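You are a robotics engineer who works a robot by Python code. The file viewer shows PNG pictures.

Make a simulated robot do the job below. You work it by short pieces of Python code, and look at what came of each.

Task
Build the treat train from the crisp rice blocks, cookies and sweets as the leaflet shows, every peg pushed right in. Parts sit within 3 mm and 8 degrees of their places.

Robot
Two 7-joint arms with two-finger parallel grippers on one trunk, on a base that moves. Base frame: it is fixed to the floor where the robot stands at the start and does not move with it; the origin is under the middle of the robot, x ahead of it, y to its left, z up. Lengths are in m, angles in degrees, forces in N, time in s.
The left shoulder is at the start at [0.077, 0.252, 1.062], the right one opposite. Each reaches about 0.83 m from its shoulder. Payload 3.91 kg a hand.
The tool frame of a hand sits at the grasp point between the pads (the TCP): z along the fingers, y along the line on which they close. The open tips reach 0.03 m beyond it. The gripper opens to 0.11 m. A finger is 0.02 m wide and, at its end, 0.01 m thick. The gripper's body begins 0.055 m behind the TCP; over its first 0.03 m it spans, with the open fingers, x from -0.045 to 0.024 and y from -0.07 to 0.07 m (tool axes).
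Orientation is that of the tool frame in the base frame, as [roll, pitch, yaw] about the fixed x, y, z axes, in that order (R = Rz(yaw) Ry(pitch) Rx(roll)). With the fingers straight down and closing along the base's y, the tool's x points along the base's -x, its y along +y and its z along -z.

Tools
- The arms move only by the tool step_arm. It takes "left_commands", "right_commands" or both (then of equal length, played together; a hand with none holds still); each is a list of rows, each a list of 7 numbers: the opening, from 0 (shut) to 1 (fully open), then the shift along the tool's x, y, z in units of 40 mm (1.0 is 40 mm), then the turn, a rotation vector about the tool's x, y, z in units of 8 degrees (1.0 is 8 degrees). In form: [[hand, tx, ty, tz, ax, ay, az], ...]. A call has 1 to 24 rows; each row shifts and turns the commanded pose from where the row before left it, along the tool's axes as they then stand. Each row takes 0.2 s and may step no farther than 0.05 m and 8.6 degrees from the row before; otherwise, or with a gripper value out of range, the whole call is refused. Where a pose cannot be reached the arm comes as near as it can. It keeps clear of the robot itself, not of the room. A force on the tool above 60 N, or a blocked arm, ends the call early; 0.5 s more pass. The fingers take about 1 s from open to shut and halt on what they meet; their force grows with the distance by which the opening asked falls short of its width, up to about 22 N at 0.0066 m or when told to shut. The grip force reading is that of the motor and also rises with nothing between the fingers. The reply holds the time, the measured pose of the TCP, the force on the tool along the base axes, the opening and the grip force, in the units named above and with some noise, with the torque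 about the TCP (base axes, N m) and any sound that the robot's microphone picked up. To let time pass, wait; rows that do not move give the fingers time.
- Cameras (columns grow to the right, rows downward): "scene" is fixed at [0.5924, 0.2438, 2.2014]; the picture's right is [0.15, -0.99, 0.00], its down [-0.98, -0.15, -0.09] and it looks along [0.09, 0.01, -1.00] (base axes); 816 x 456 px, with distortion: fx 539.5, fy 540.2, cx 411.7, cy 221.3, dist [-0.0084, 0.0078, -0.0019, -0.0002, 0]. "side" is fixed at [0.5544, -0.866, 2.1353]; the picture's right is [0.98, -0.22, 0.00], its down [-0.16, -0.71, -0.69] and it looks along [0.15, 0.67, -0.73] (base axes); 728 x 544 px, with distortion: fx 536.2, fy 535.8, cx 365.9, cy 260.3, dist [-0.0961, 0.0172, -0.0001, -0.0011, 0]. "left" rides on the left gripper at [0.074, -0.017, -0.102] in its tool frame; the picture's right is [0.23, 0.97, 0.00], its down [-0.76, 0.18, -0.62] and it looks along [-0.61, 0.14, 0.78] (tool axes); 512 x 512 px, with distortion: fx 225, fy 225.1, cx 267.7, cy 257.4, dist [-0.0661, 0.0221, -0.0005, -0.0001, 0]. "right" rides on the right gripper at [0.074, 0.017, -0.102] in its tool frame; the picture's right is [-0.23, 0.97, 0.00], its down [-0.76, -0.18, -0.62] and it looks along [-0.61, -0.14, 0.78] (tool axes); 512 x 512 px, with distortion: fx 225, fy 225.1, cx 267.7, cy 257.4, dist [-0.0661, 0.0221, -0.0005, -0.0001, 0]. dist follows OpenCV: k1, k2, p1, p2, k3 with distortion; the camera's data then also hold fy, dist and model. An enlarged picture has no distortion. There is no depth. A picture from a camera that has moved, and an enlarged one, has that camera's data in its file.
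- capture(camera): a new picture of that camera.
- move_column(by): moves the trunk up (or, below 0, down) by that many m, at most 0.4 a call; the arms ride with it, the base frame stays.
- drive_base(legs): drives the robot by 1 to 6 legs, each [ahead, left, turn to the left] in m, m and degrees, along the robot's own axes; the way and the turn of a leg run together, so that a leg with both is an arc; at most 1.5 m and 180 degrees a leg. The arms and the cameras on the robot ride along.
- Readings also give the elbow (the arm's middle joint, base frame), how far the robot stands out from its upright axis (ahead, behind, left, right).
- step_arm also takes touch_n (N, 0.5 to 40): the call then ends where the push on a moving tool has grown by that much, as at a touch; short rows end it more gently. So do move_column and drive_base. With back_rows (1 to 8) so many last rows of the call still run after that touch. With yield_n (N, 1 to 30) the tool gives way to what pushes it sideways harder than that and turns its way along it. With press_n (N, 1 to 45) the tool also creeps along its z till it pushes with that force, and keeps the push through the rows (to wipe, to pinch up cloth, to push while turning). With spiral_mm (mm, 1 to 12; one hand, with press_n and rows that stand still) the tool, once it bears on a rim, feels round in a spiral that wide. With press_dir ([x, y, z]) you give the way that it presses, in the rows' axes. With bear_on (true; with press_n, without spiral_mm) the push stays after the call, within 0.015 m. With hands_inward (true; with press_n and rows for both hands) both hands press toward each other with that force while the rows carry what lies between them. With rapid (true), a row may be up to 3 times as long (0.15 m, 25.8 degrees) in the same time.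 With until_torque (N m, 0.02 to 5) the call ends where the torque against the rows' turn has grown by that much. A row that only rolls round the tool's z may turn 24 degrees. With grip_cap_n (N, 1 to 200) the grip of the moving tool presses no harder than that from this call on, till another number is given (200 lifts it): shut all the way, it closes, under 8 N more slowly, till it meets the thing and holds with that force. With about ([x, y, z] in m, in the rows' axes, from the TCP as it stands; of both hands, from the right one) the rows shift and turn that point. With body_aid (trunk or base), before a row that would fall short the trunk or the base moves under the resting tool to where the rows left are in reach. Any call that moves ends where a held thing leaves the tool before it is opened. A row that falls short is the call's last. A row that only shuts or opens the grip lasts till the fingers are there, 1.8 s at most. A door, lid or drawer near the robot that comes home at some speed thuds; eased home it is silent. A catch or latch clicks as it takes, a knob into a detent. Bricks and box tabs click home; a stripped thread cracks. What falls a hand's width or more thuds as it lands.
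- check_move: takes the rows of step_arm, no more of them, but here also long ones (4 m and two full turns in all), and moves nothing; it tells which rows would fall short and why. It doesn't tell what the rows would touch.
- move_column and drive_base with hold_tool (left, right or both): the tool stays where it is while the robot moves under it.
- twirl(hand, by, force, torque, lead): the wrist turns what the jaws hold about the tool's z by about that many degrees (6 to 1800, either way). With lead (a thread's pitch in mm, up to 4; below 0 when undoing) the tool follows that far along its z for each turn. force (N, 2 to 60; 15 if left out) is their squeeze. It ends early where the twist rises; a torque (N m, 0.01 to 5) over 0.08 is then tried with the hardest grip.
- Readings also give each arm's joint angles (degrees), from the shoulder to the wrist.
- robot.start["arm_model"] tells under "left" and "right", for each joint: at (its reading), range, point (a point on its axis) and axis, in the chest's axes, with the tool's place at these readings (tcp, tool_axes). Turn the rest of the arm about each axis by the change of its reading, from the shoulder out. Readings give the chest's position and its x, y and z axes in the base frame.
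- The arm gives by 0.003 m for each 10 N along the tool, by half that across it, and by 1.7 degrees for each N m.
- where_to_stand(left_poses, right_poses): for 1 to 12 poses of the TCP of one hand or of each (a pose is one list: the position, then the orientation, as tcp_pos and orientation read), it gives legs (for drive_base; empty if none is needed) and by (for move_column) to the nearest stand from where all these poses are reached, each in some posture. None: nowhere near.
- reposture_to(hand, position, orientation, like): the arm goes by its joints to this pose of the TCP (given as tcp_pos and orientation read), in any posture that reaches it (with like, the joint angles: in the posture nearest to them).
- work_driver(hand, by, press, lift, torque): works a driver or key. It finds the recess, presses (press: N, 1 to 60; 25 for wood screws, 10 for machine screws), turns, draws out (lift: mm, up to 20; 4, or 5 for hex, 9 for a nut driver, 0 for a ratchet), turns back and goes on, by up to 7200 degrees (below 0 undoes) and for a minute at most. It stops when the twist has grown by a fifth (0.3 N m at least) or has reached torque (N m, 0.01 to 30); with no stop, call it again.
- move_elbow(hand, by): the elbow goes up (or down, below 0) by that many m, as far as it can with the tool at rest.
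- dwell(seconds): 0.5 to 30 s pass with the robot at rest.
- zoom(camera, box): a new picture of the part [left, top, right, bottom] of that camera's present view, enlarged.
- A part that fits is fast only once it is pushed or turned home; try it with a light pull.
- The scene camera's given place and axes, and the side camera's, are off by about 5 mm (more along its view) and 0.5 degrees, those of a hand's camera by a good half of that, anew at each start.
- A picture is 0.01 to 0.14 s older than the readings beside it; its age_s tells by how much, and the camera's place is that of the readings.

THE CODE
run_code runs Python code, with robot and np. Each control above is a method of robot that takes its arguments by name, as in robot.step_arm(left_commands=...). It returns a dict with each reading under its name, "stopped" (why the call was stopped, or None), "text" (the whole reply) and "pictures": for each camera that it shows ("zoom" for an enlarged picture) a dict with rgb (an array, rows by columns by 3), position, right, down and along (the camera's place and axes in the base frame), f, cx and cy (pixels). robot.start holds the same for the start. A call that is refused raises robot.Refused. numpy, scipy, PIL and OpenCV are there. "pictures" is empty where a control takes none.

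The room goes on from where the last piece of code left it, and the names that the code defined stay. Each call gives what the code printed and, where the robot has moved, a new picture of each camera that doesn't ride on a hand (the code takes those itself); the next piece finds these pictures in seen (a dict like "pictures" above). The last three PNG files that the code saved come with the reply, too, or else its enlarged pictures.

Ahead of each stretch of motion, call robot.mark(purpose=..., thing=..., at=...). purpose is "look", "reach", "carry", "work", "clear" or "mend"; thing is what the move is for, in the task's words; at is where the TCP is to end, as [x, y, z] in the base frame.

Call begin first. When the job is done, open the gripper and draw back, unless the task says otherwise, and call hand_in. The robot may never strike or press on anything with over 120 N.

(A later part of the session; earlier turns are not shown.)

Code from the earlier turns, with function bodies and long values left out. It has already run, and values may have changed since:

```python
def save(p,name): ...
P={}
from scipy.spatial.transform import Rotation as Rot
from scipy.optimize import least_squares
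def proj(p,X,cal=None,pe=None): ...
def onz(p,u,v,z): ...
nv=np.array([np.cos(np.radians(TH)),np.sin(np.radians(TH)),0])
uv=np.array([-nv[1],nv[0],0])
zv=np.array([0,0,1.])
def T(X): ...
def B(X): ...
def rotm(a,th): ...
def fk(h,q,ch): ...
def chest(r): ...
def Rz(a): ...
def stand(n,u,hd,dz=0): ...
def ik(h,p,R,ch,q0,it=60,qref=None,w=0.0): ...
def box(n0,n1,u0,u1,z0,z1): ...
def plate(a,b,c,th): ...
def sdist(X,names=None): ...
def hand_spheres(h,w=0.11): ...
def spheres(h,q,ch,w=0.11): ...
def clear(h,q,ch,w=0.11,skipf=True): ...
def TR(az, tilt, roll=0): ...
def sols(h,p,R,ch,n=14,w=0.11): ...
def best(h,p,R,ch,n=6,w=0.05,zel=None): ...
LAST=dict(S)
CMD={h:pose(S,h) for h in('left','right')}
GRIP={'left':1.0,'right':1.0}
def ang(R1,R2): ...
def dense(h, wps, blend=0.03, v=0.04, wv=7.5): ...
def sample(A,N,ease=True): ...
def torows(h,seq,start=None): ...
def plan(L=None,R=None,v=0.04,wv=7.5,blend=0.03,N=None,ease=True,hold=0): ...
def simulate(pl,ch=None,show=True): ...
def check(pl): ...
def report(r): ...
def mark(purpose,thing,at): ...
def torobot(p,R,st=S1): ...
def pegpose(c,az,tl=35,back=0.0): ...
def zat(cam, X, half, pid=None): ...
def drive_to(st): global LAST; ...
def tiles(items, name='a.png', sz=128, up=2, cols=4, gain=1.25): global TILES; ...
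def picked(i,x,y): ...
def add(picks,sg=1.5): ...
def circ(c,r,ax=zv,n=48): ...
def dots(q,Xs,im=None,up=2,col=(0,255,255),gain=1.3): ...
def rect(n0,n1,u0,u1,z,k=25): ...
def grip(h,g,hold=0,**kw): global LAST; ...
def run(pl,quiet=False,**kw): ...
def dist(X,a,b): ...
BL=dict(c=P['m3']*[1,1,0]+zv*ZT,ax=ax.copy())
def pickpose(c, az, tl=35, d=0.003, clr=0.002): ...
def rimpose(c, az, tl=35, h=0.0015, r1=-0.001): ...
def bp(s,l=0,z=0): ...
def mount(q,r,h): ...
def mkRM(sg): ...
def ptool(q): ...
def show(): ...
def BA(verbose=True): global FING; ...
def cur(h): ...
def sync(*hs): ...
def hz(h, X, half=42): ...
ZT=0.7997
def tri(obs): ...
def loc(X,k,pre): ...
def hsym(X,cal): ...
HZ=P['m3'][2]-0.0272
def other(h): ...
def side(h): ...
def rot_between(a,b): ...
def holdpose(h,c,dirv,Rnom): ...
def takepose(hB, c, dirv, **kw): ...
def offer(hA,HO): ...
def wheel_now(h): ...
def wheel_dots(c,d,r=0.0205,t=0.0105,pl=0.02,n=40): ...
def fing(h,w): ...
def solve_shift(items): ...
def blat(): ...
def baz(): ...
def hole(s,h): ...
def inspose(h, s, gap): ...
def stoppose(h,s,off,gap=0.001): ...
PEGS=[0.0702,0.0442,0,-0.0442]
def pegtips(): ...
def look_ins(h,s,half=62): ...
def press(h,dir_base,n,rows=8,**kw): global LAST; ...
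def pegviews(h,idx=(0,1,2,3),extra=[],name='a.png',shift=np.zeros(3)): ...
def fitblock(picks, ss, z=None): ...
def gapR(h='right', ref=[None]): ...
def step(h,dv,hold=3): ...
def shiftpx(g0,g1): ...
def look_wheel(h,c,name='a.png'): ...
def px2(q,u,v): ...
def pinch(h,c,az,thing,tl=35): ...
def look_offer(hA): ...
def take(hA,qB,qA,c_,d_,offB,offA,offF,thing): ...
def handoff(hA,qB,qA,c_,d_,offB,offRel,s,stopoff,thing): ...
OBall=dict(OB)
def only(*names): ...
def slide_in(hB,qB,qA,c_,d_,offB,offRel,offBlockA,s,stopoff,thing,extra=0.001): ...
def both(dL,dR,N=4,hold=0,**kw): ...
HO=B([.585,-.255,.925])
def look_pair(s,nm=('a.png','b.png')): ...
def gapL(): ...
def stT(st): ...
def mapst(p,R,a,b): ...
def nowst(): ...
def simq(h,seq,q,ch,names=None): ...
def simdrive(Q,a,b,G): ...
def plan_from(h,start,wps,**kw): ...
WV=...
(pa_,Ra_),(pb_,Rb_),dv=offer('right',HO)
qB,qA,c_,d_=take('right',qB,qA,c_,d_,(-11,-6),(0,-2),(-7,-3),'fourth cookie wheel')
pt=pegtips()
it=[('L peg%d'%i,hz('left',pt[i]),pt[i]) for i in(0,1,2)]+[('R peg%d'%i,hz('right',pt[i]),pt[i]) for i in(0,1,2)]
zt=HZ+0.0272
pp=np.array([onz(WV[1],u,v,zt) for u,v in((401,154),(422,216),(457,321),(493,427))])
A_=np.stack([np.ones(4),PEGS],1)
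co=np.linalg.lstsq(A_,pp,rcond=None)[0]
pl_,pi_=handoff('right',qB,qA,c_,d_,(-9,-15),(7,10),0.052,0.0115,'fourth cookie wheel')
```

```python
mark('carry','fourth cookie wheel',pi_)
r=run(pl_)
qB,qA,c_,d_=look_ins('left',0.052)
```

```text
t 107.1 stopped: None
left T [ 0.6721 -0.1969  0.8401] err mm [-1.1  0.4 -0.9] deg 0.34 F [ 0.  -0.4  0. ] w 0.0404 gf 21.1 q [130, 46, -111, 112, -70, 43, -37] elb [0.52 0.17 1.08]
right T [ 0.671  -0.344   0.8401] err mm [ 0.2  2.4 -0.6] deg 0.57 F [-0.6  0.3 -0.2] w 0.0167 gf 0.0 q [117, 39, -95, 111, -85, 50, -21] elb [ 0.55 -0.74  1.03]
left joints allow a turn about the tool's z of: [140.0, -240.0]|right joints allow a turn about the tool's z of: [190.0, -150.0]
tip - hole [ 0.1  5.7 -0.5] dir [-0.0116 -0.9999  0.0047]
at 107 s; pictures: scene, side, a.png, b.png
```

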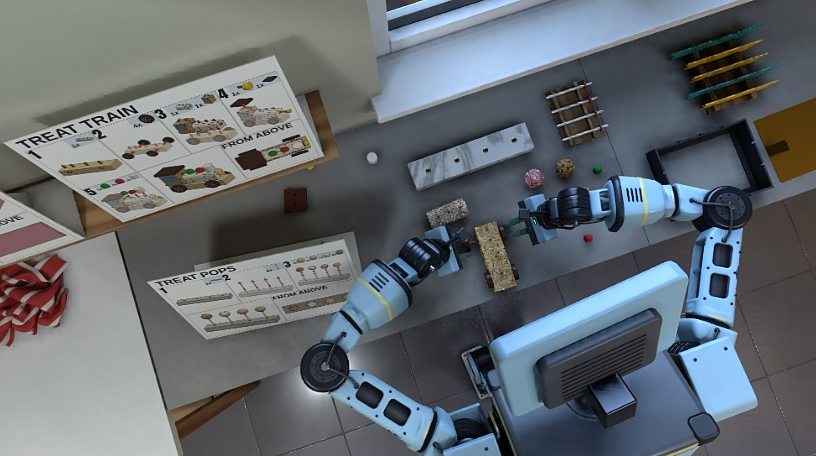

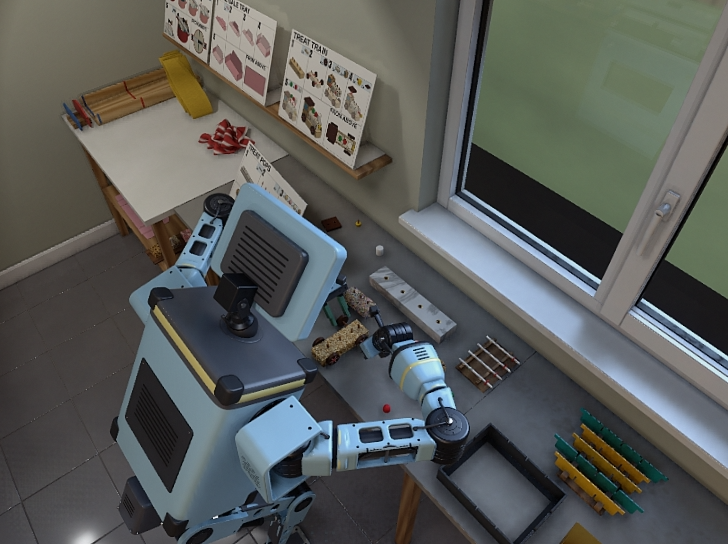

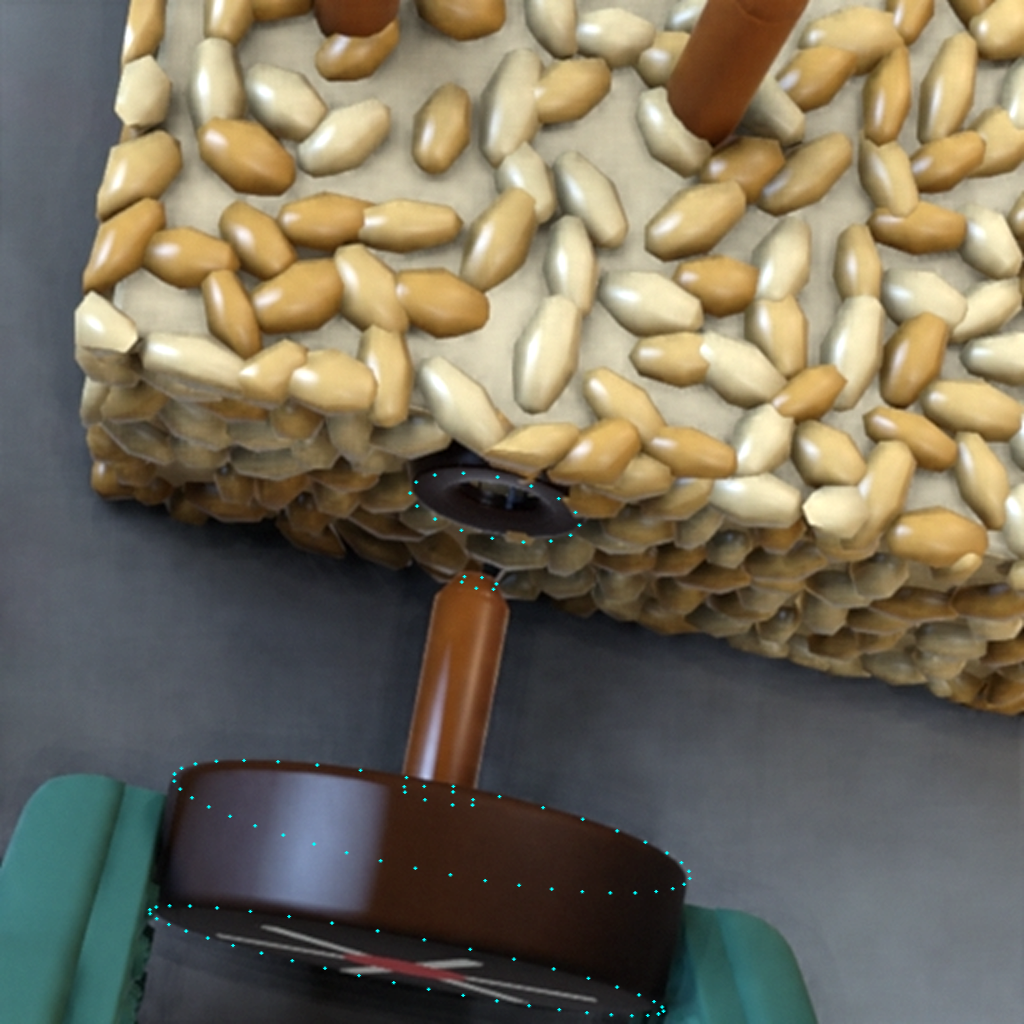

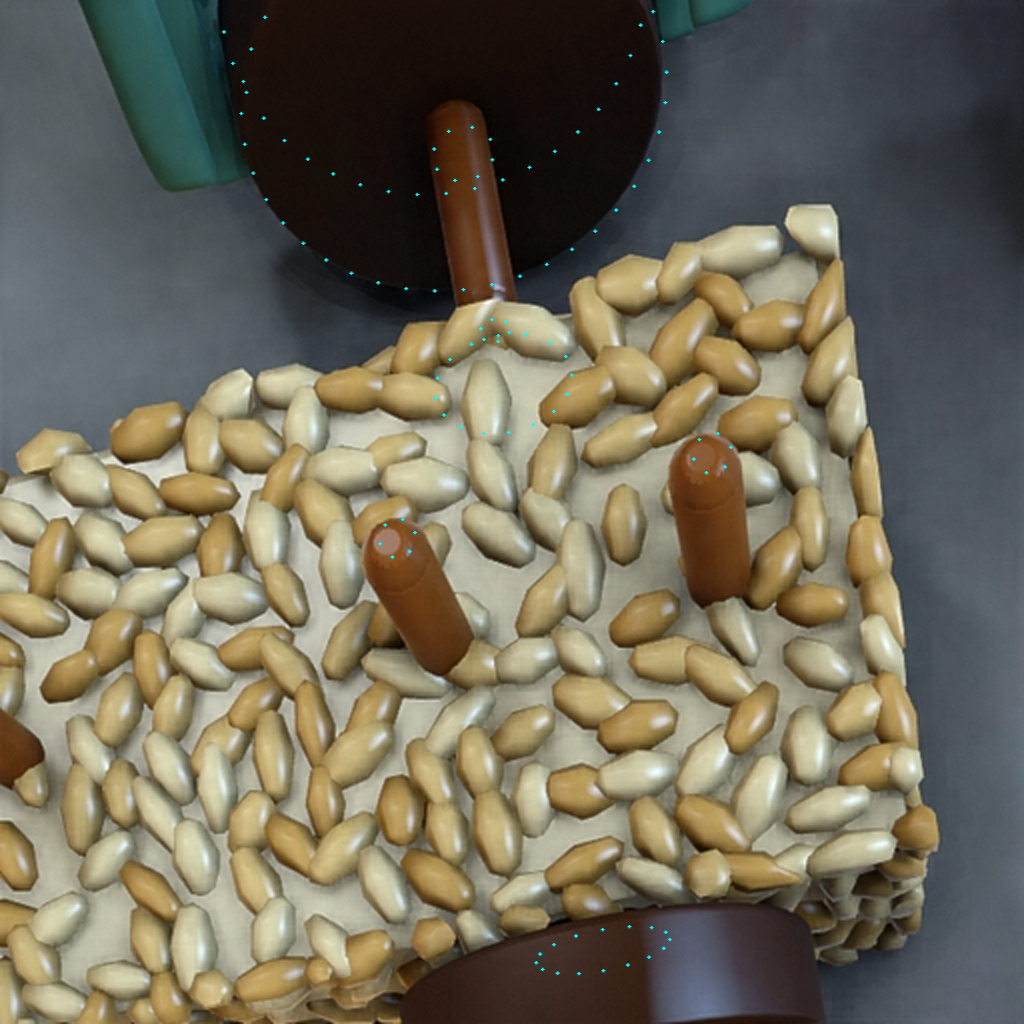

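```python
r=slide_in('left',qB,qA,c_,d_,(-3,3),(2,-6),(-7,3),0.052,0.0112,'fourth cookie wheel',extra=0.0)
r=both(-blat()*0.005,blat()*0.0055,N=3,hold=2)
q1,g1=gapL()
look_pair(0.052)
```

```text
shift mm [0.26 0.34 0.2 ] res px [-0.5 -0.1 -0.6  0.1]
shift mm [-0.74 -0.14  0.03] res px [ 0. -0.]
tip-hole [-1.1  0.8 -0.4]
t 110.0 stopped: None
left T [ 0.672  -0.2221  0.8404] err mm [-0.5 -0.3 -0.4] deg 0.13 F [-0.1  0.9 -0.6] w 0.0404 gf 21.6 q [130, 41, -110, 111, -71, 43, -33] elb [0.54 0.15 1.08]
right T [ 0.6695 -0.3415  0.841 ] err mm [-0.6  0.1  0.3] deg 0.21 F [0.2 0.4 1.1] w 0.0167 gf 0.1 q [118, 38, -95, 111, -86, 50, -19] elb [ 0.56 -0.74  1.03]
left joints allow a turn about the tool's z of: [140.0, -250.0]
t 111.0 stopped: None
left T [ 0.672  -0.2237  0.8405] err mm [-0.4  3.2 -0.3] deg 0.79 F [-0.6 12.   0.4] w 0.0404 gf 21.9 q [130, 41, -111, 111, -72, 43, -32] elb [0.54 0.15 1.09]
right T [ 0.6703 -0.3408  0.8406] err mm [ 0.1 -4.6 -0.1] deg 1.24 F [  0.1 -12.2   0.3] w 0.0167 gf 0.0 q [118, 38, -95, 111, -86, 51, -18] elb [ 0.55 -0.74  1.03]
left joints allow a turn about the tool's z of: [140.0, -250.0]|right joints allow a turn about the tool's z of: [190.0, -150.0]
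at 111 s; pictures: scene, side, a.png, b.png
```

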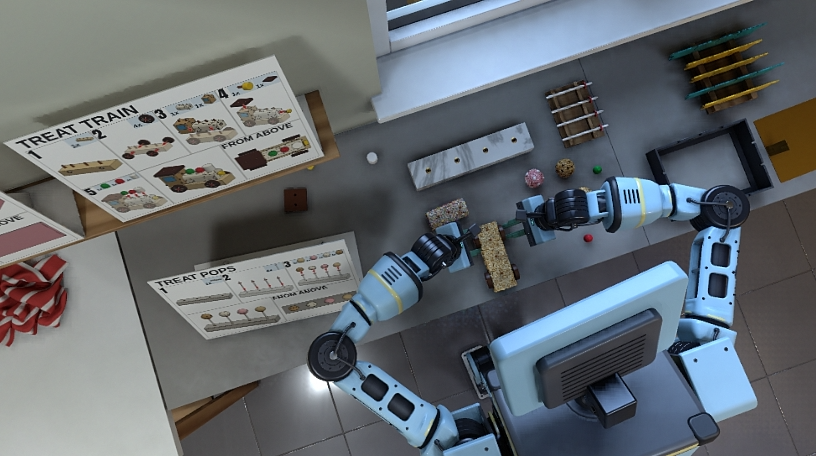

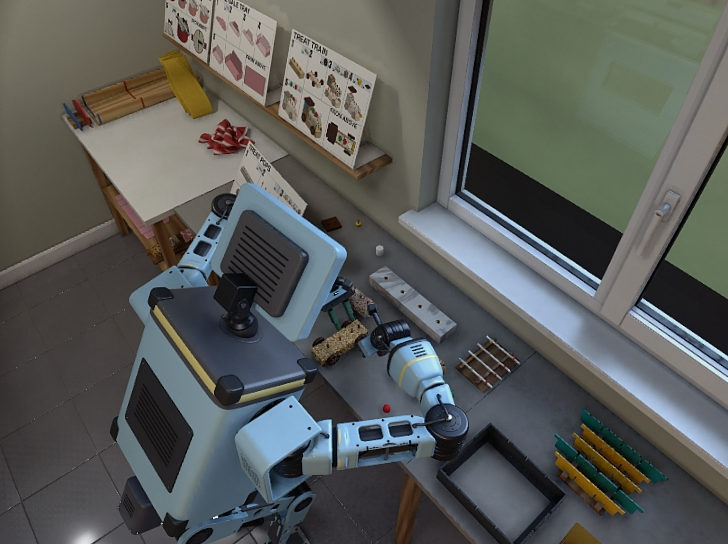

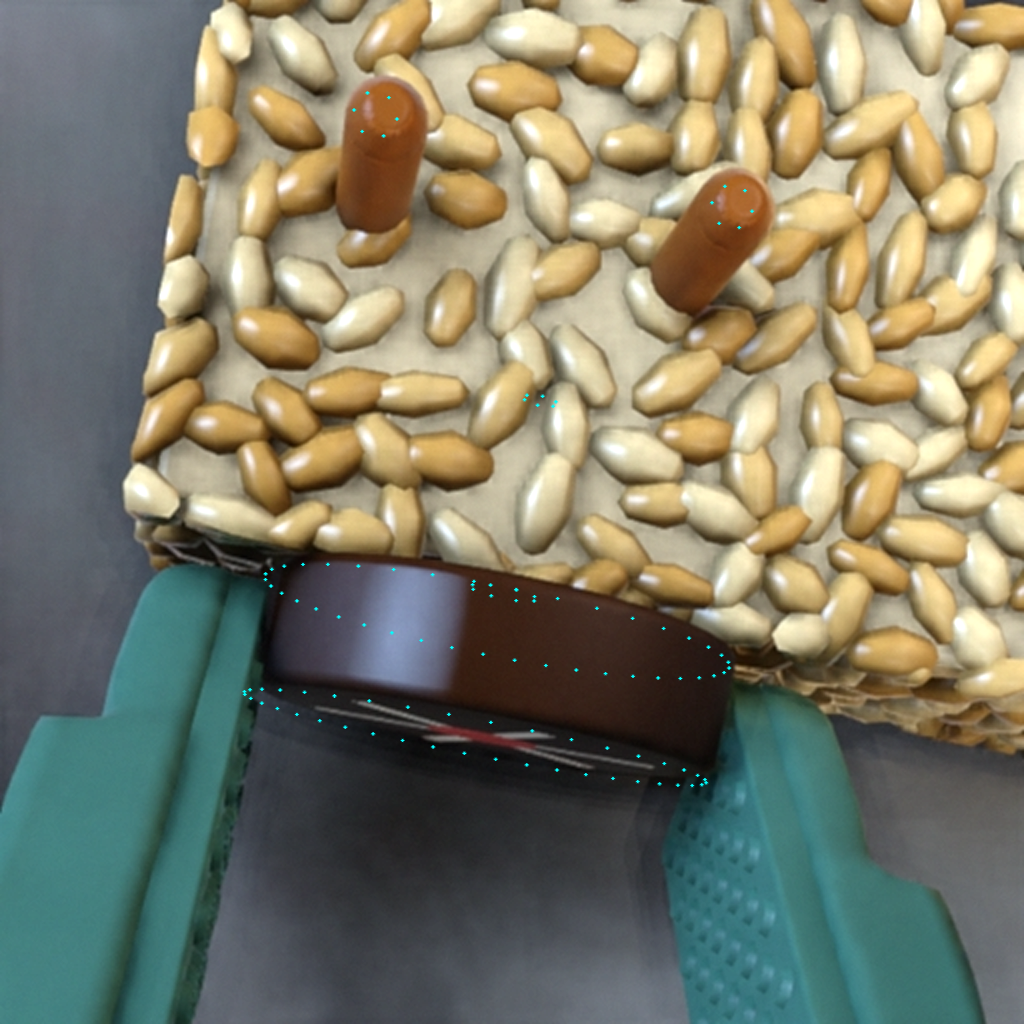

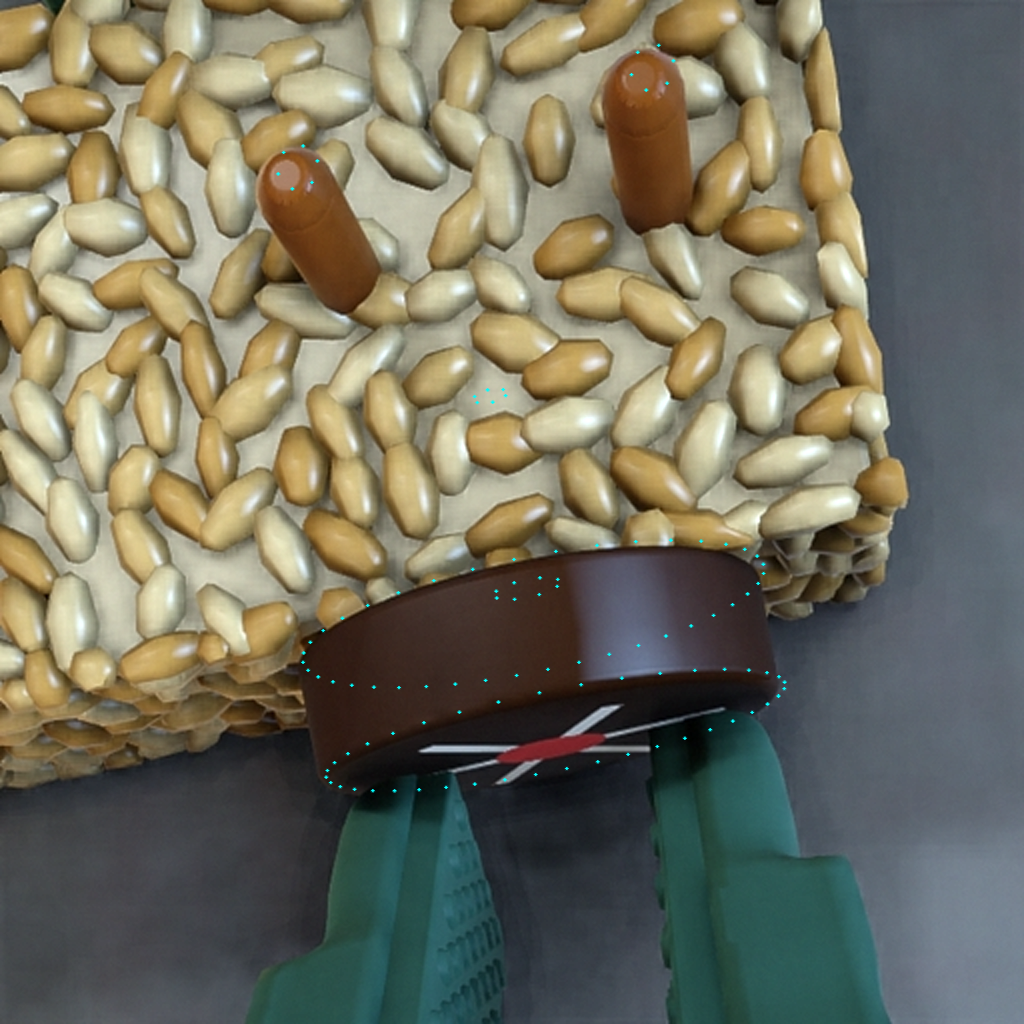

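```python
mark('clear','fourth cookie wheel',CMD['left'][0]+blat()*0.004)
r=both(blat()*0.0040,-blat()*0.0050,N=3)
r=grip('left',0.52)
look_pair(0.052)
sync()
bo=np.array([P['boil1'],P['boil2'],P['boil3']]);fd=bo[2]-bo[0];fd[2]=0;fd/=np.linalg.norm(fd)
BOS=[-0.026,0.003,0.034];bc=(bo-np.outer(BOS,fd)).mean(0);azb=np.degrees(np.arctan2(-T(fd)[1],-T(fd)[0]));print(T(bc),azb)
pg=bc*[1,1,0]+zv*0.838
p0,R0=CMD['left'];p1,R1=CMD['right']
OBall['train']=box(.533,.706,-.315,-.235,.8,.85);OBall.pop('boiler');only()
pl_=plan(L=[(p0+uv*0.025+zv*0.03-nv*0.005,R0,0.52),(B([.57,-.15,.92]),TR(-90,60),0.5),(B([.55,-.13,.93]),TR(-80,70),0.5)],R=[(p1-uv*0.02+zv*0.02,R1,0.15),(B([.71,-.34,.915]),TR(91,22),0.4),(pg+zv*0.075-uv*0.02,TR(azb,0),0.6),(pg+zv*0.05,TR(azb,0),0.6)],v=0.03,blend=0.02)
Q={h:simq(h,pl_[h],np.radians(LAST[h+'_joint angles']),chest(LAST)) for h in pl_};check(pl_)
def mutual(pl):
    ch=chest(LAST);q={h:np.radians(LAST[h+'_joint angles']) for h in CMD};best=(9,)
    for i in range(len(next(iter(pl.values())))):
        Sp={}
        for h in CMD:
            if h in pl: q[h],_=ik(h,pl[h][i][0],pl[h][i][1],ch,q[h],30)
            Sp[h]=spheres(h,q[h],ch,(pl[h][i][2] if h in pl else GRIP[h])*0.11)
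        D=np.linalg.norm(Sp['left'][0][:,None]-Sp['right'][0][None],axis=-1)-Sp['left'][1][:,None]-Sp['right'][1][None];a,b=np.unravel_index(D.argmin(),D.shape)
        if D.min()<best[0]: best=(round(float(D.min()),3),Sp['left'][2][a]+str(a),Sp['right'][2][b]+str(b),i)
    print('  between arms',best)
mutual(pl_)
```

```text
t 112.1 stopped: None
left T [ 0.6721 -0.224   0.8403] err mm [-0.4 -1.1 -0.5] deg 0.28 F [1.3 2.8 0.3] w 0.0404 gf 22.2 q [130, 41, -111, 111, -71, 42, -33] elb [0.54 0.14 1.09]
right T [ 0.6713 -0.3416  0.8404] err mm [ 1.2 -0.5 -0.3] deg 0.54 F [ 0.5 -1.9  0.6] w 0.0167 gf 0.0 q [118, 38, -95, 111, -86, 51, -19] elb [ 0.56 -0.73  1.03]
left joints allow a turn about the tool's z of: [140.0, -250.0]|right joints allow a turn about the tool's z of: [190.0, -150.0]
t 112.6 stopped: None
left T [ 0.6728 -0.224   0.8416] err mm [ 0.3 -1.1  0.8] deg 0.40 F [ 1.  -0.1  0.1] w 0.0572 gf 0.1 q [131, 41, -111, 111, -71, 42, -33] elb [0.54 0.14 1.09]
right T [ 0.6712 -0.3413  0.8406] err mm [ 1.1 -0.1 -0.1] deg 0.41 F [-0.1 -0.6 -0.3] w 0.0167 gf 0.1 q [118, 38, -95, 111, -86, 51, -19] elb [ 0.56 -0.74  1.03]
left joints allow a turn about the tool's z of: [140.0, -250.0]
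[ 0.76212531 -0.19641629  0.85612203] 93.86536548739791
  left {'pops': (0.063, 'fore35', 0), 'train': (-0.004, 'hand0', 0)} [118, 86, -100, 141, -39, 26, -69] elbow [0.32 0.28 1.05]
  right {'bar': (0.041, 'hand1', 10), 'balls': (0.021, 'hand18', 0), 'train': (0.013, 'hand0', 0)} [130, -12, -100, 51, -77, 86, -32] elbow [ 0.59 -0.45  1.09]
every row is in reach
  between arms (0.076, 'hand26', 'hand26', 0)
at 113 s; pictures: scene, side, a.png, b.png
```

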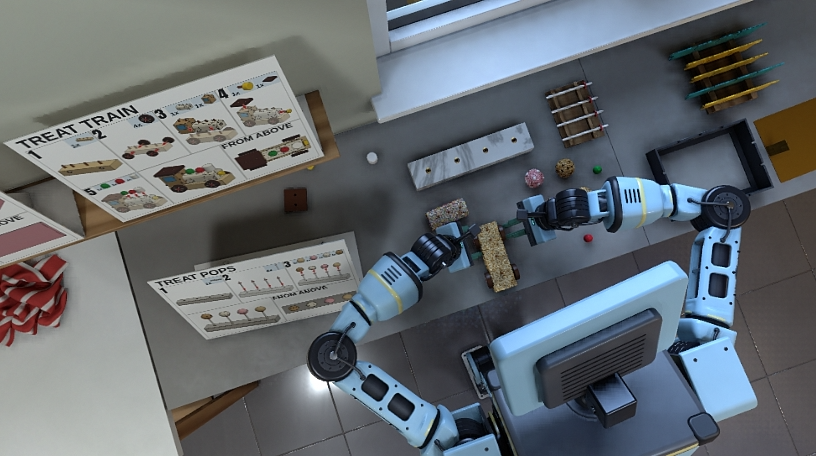

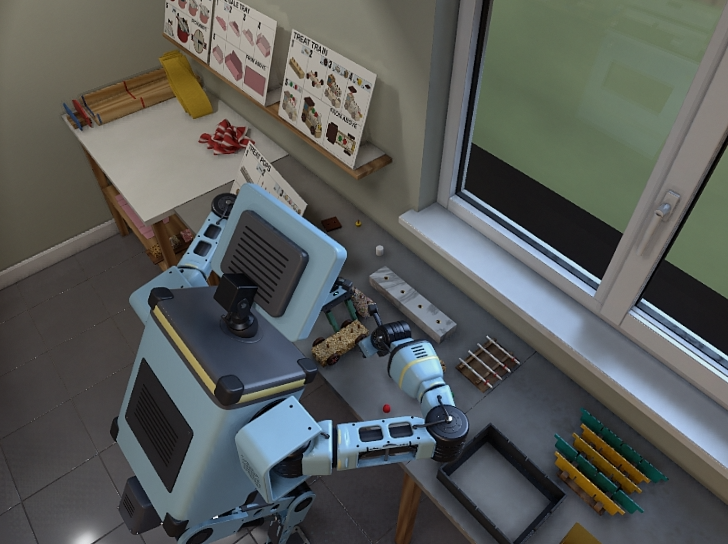

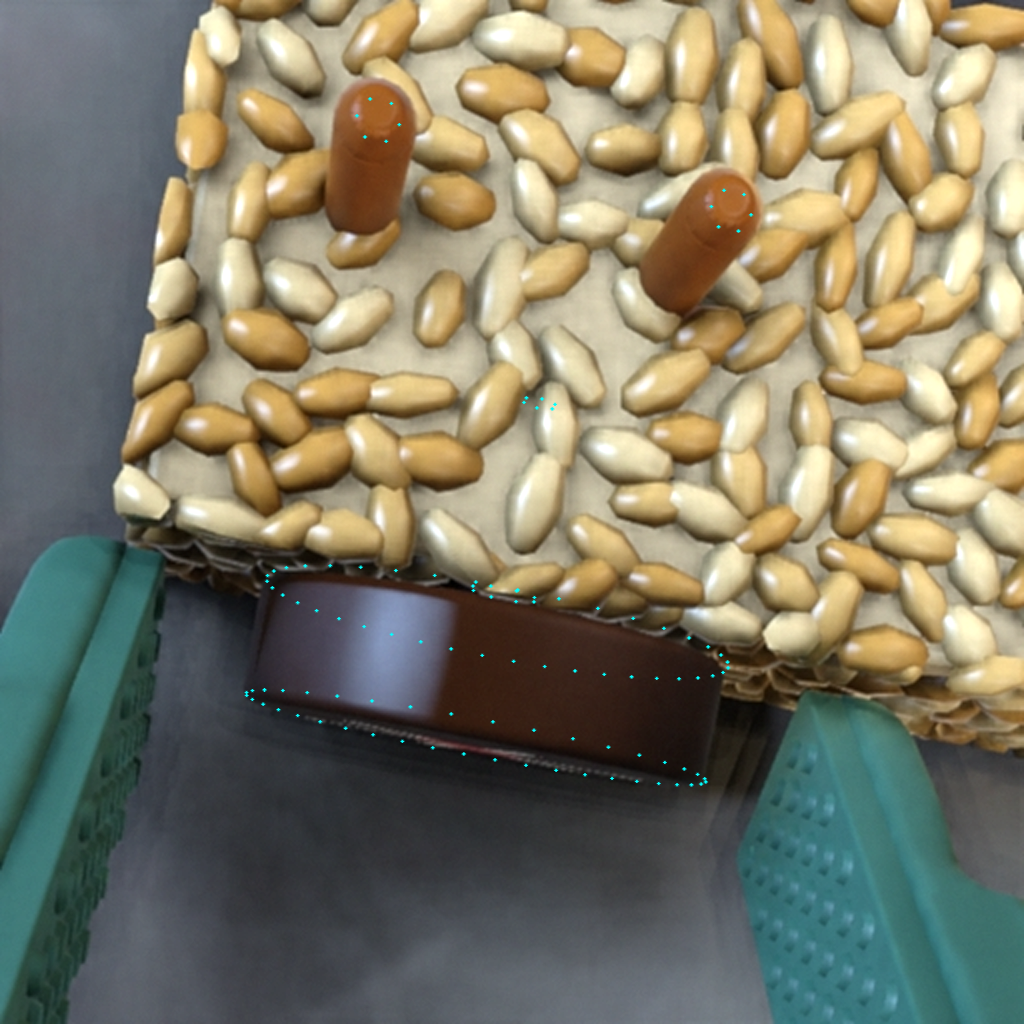

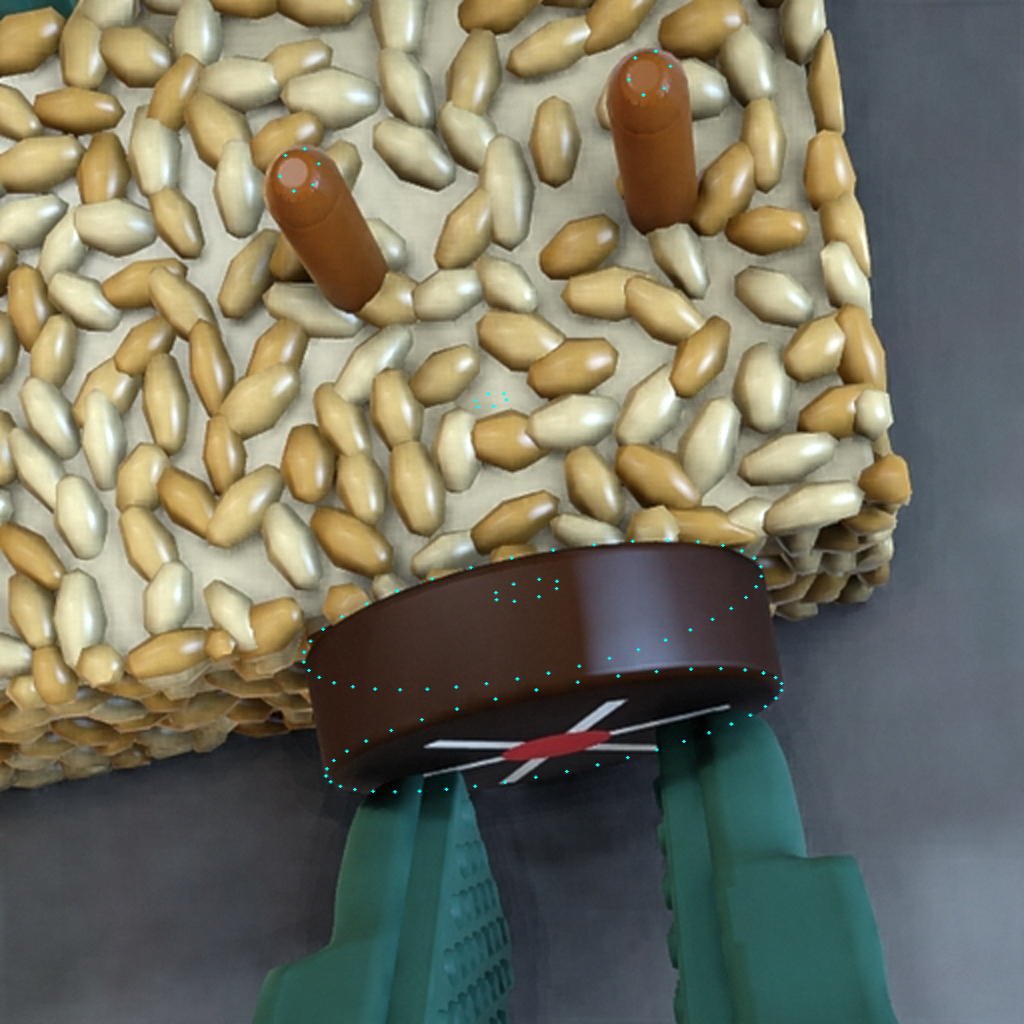

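```python
pl_=plan(L=[(p0+uv*0.025+zv*0.03-nv*0.005,R0,0.52),(B([.575,-.135,.93]),TR(-90,70),0.5)],R=[(p1-uv*0.02+zv*0.02,R1,0.15),(B([.71,-.34,.915]),TR(91,22),0.4),(pg+zv*0.075-uv*0.02,TR(azb,0),0.6),(pg+zv*0.05,TR(azb,0),0.6)],v=0.03,blend=0.02)
Q={h:simq(h,pl_[h],np.radians(LAST[h+'_joint angles']),chest(LAST)) for h in pl_};mutual(pl_)
mark('reach','crisp rice boiler',pg)
r=run(pl_)
it=[('boil%d'%(i+1),hz('right',bo[i]),bo[i]) for i in range(3)];tiles(it,'a.png',sz=160,up=2,cols=3)
save(robot.capture(camera='right')['pictures']['right'],'b.png');save(robot.capture(camera='left')['pictures']['left'],'c.png')
```

```text
left {'table': (0.069, 'hand8', 0), 'pops': (0.063, 'fore35', 0), 'train': (-0.005, 'hand0', 0)} [114, 78, -94, 130, -32, 38, -77] elbow [0.37 0.27 1.04]
  right {'bar': (0.041, 'hand1', 10), 'balls': (0.021, 'hand18', 0), 'train': (0.013, 'hand0', 0)} [130, -12, -100, 51, -77, 86, -32] elbow [ 0.59 -0.45  1.09]
  between arms (0.075, 'hand26', 'hand26', 0)
t 115.5 stopped: None
left T [ 0.5756 -0.136   0.9297] err mm [ 0.6 -1.  -0.3] deg 0.24 F [-0.7 -0.3  0. ] w 0.0552 gf 0.1 q [111, 77, -92, 130, -32, 38, -78] elb [0.37 0.27 1.05]
right T [ 0.7611 -0.1958  0.8865] err mm [-1.   0.6 -1.5] deg 0.18 F [0.  0.4 0. ] w 0.0659 gf 0.0 q [128, -12, -99, 50, -79, 86, -32] elb [ 0.59 -0.45  1.09]
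left joints allow a turn about the tool's z of: [100.0, -270.0]|right joints allow a turn about the tool's z of: [30.0, -140.0]
at 116 s; pictures: scene, side, a.png, b.png, c.png
```

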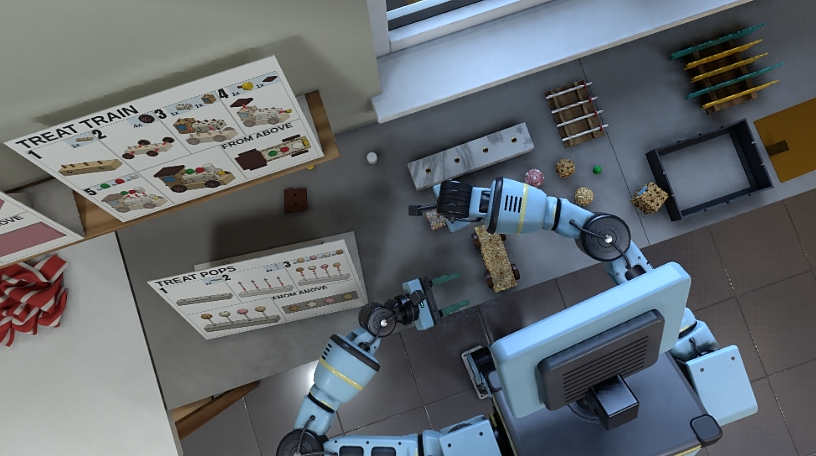

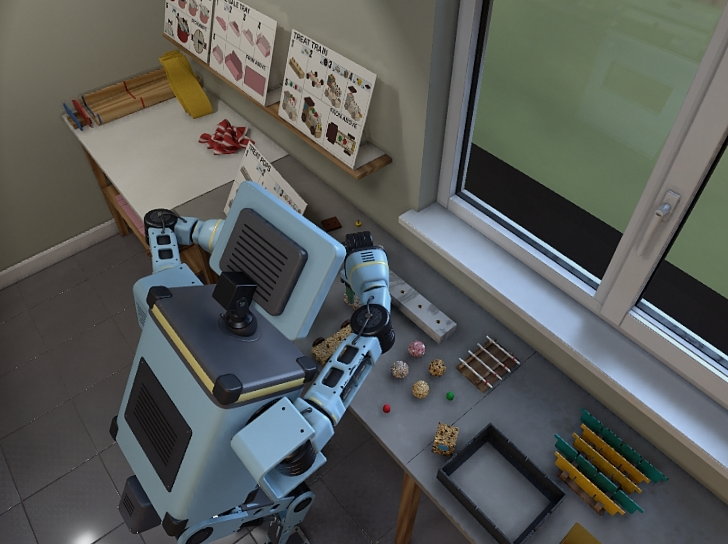

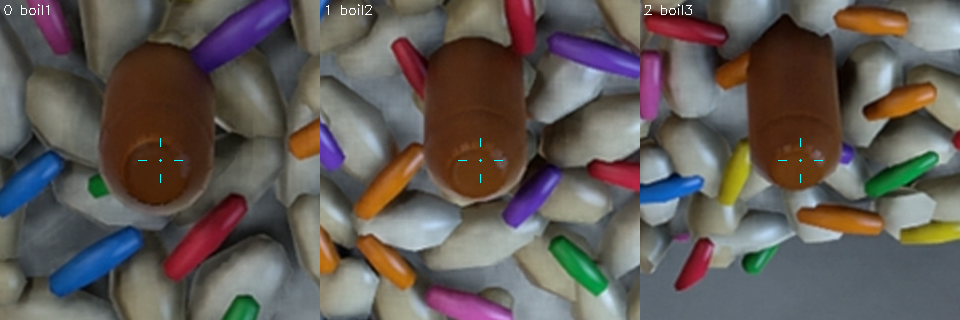

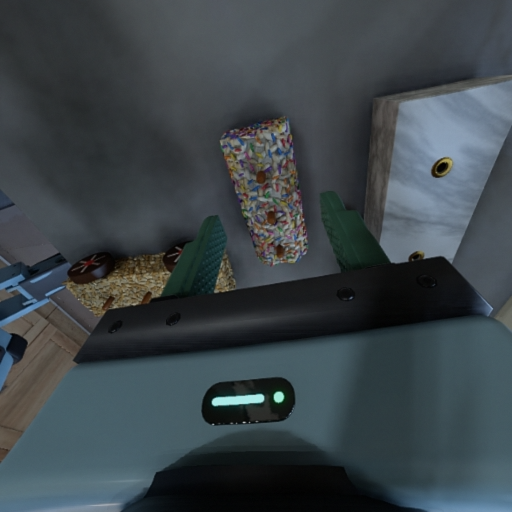

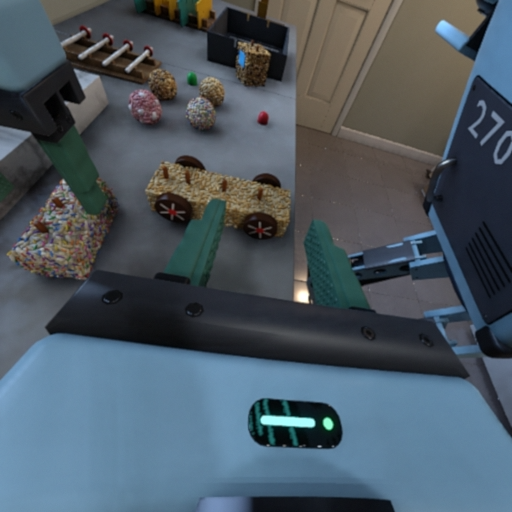

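```python
def fitline(picks,ss,z0,sz=0.001,c0=None,a0=None):
    ob=[picked(i,*xy) for i,xy in picks.items()];Y=np.array([onz(*o,z0) for o in ob])
    if a0 is None:
        co=np.linalg.lstsq(np.stack([np.ones(len(ss)),ss],1),Y,rcond=None)[0];c0,a0=co[0],co[1]
    def f(x):
        a=np.array([np.cos(x[3]),np.sin(x[3]),0])
        return np.concatenate([(proj(o[0],x[:3]+a*s)-o[1:])/1.2 for o,s in zip(ob,ss)]+[[(x[2]-z0)/sz]])
    s=least_squares(f,np.r_[c0[:2],z0,np.arctan2(a0[1],a0[0])],x_scale=1e-3);x=s.x;a=np.array([np.cos(x[3]),np.sin(x[3]),0])
    print('centre',np.round(T(x[:3]),4),'az %.2f'%np.degrees(np.arctan2(T(a)[1],T(a)[0])),'res',np.round(s.fun,1));return x[:3],a
def azof(a): t=T(a);return np.degrees(np.arctan2(t[1],t[0]))
BOS=[0.026,-0.003,-0.034]
bc,ba=fitline({0:(152,176),1:(478,176),2:(800,172)},BOS,0.8561)
sync('right');pg=bc*[1,1,0]+zv*0.838
r=run(plan(R=[(pg,TR(azof(ba),0),0.56)],N=4),quiet=True)
r=grip('right',0.0)
bo=[bc+ba*s for s in BOS];it=[('boil%d'%(i+1),hz('right',bo[i]),bo[i]) for i in range(3)];tiles(it,'a.png',sz=160,up=2,cols=3)
save(robot.capture(camera='right')['pictures']['right'],'b.png')
```

```text
centre [ 0.7618 -0.1972  0.8563] az 94.26 res [ 0.3  0.1 -0.5 -0.1  0.3 -0.   0.2]
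t 117.7 stopped: None
left T [ 0.5756 -0.1359  0.9296] err mm [ 0.6 -0.9 -0.4] deg 0.24 F [ 0.7 -0.8 -0.9] w 0.0552 gf 0.1 q [111, 77, -92, 130, -32, 38, -78] elb [0.37 0.27 1.05]
right T [ 0.7613 -0.198   0.8391] err mm [-0.5 -0.8  1.1] deg 0.49 F [ 0.5 -0.8 -0.2] w 0.0453 gf 22.1 q [123, -13, -102, 49, -81, 82, -32] elb [ 0.59 -0.45  1.07]
right joints allow a turn about the tool's z of: [170.0, -140.0]
at 118 s; pictures: scene, side, a.png, b.png
```

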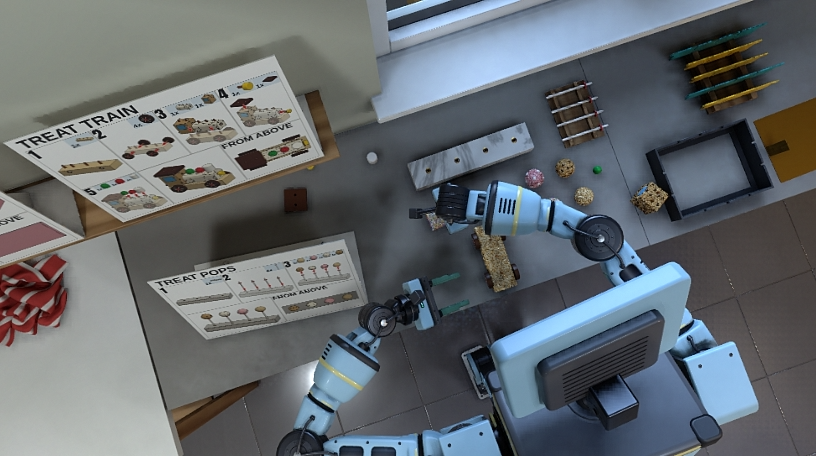

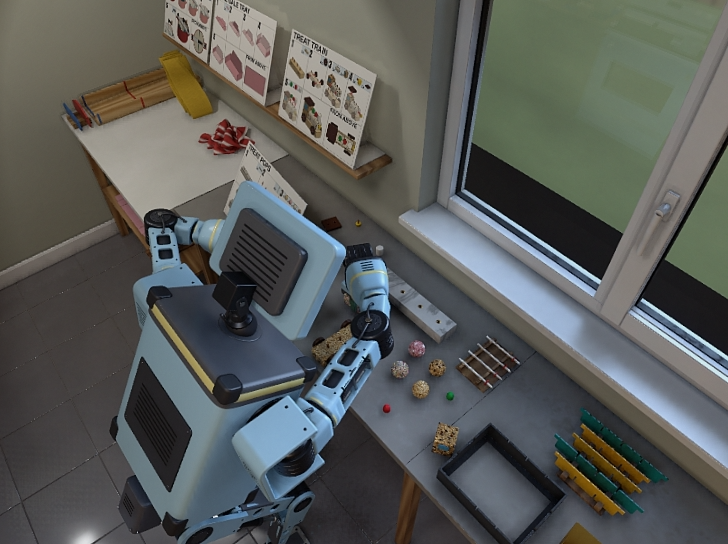

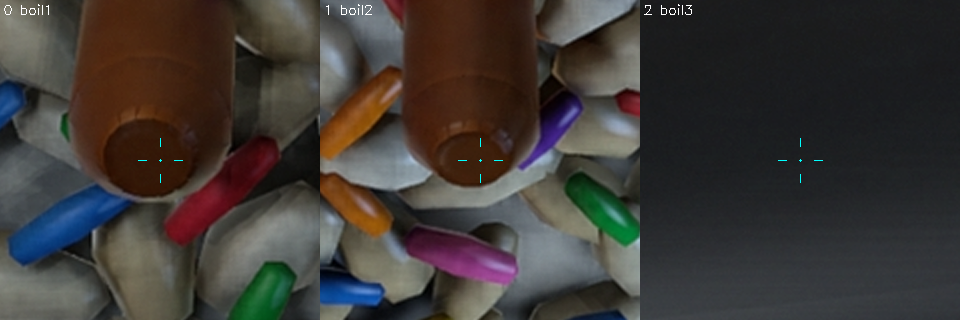

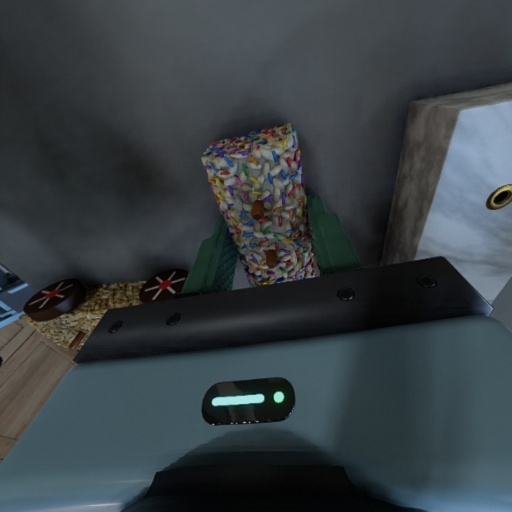

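```python
bc,ba=fitline({0:(150,157),1:(473,158)},BOS[:2],0.8563)
HELD={}
def sethold(h,c,a):
    p,R=cur(h);F=np.stack([a,np.cross(zv,a),zv],1);HELD[h]=(R.T@(c-p),R.T@F);print('held',np.round(HELD[h][0]*1e3,1),np.round(np.degrees(Rot.from_matrix(HELD[h][1]@np.diag([1,-1,-1])).as_rotvec()),2))
def placepose(h,c,a):
    F=np.stack([a,np.cross(zv,a),zv],1);R=F@HELD[h][1].T;return c-R@HELD[h][0],R
def heldnow(h):
    p,R=cur(h);return p+R@HELD[h][0],R@HELD[h][1]
p,R=cur('right');ax_=R[:,0]*[1,1,0];ax_/=np.linalg.norm(ax_);print(azof(ax_))
BH=0.8561-ZT
sethold('right',bc-zv*BH,ax_)
ZP=HZ+0.0272
tgt=bp(-0.0221)*[1,1,0]
pp_,Rp_=placepose('right',tgt+zv*(ZP+0.005),BL['ax'])
sync('right');p0,R0=CMD['right']
pl_=plan(R=[(p0+zv*0.07,R0,0),(pp_+zv*0.018,Rp_,0),(pp_,Rp_,0)],blend=0.025)
simq('right',pl_['right'],np.radians(LAST['right_joint angles']),chest(LAST));mutual(pl_)
mark('carry','crisp rice boiler',pp_-zv*0.022)
r=run(pl_)
c_,F_=heldnow('right');pt=pegtips();bt=[c_+F_@[s,0,BH] for s in BOS]
it=[('R base%d'%i,hz('right',pt[i]),pt[i]) for i in(0,1)]+[('R boil%d'%i,hz('right',bt[i]),bt[i]) for i in(0,1)]
it+=[('L base%d'%i,hz('left',pt[i]),pt[i]) for i in(0,1)]+[('L boil%d'%i,hz('left',bt[i]),bt[i]) for i in(0,2)]
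tiles(it,'a.png',sz=140,up=2,cols=4)
q=hz('left',tgt+zv*ZP,55);save(dots(q,np.vstack([pt,[c_+F_@[s,l,0] for s in np.linspace(-.048,.048,13) for l in(-.0205,0.0205)]]),gain=1.5),'b.png')
print('boiler - target',np.round(T(c_-tgt-zv*ZP)*1e3,1),azof(F_[:,0]),baz())
```

```text
centre [ 0.7615 -0.197   0.8564] az 94.37 res [ 0.   0.  -0.  -0.   0.1]
94.52752400641671
held [ 0.9  0.2 39.2] [-0.19  0.31 -0.  ]
  right {'bar': (0.067, 'hand1', 0), 'train': (0.014, 'hand1', 16)} [140, 8, -104, 107, -76, 74, 96] elbow [ 0.59 -0.57  1.16]
  between arms (0.05, 'hand0', 'hand9', 10)
t 121.5 stopped: None
left T [ 0.5758 -0.136   0.9295] err mm [ 0.8 -1.  -0.5] deg 0.25 F [ 0.3  0.4 -0.6] w 0.0552 gf 0.1 q [111, 77, -92, 130, -32, 38, -78] elb [0.37 0.27 1.05]
right T [ 0.5961 -0.2751  0.8928] err mm [-1.   0.3 -0.5] deg 0.32 F [ 0.2  0.1 -1.2] w 0.0453 gf 21.9 q [140, 8, -105, 107, -76, 73, 96] elb [ 0.59 -0.57  1.16]
right joints allow a turn about the tool's z of: [100.0, -270.0]
boiler - target [-1.1 -0.   4.4] -0.9710860959707901 -0.887311940284056
at 122 s; pictures: scene, side, a.png, b.png
```

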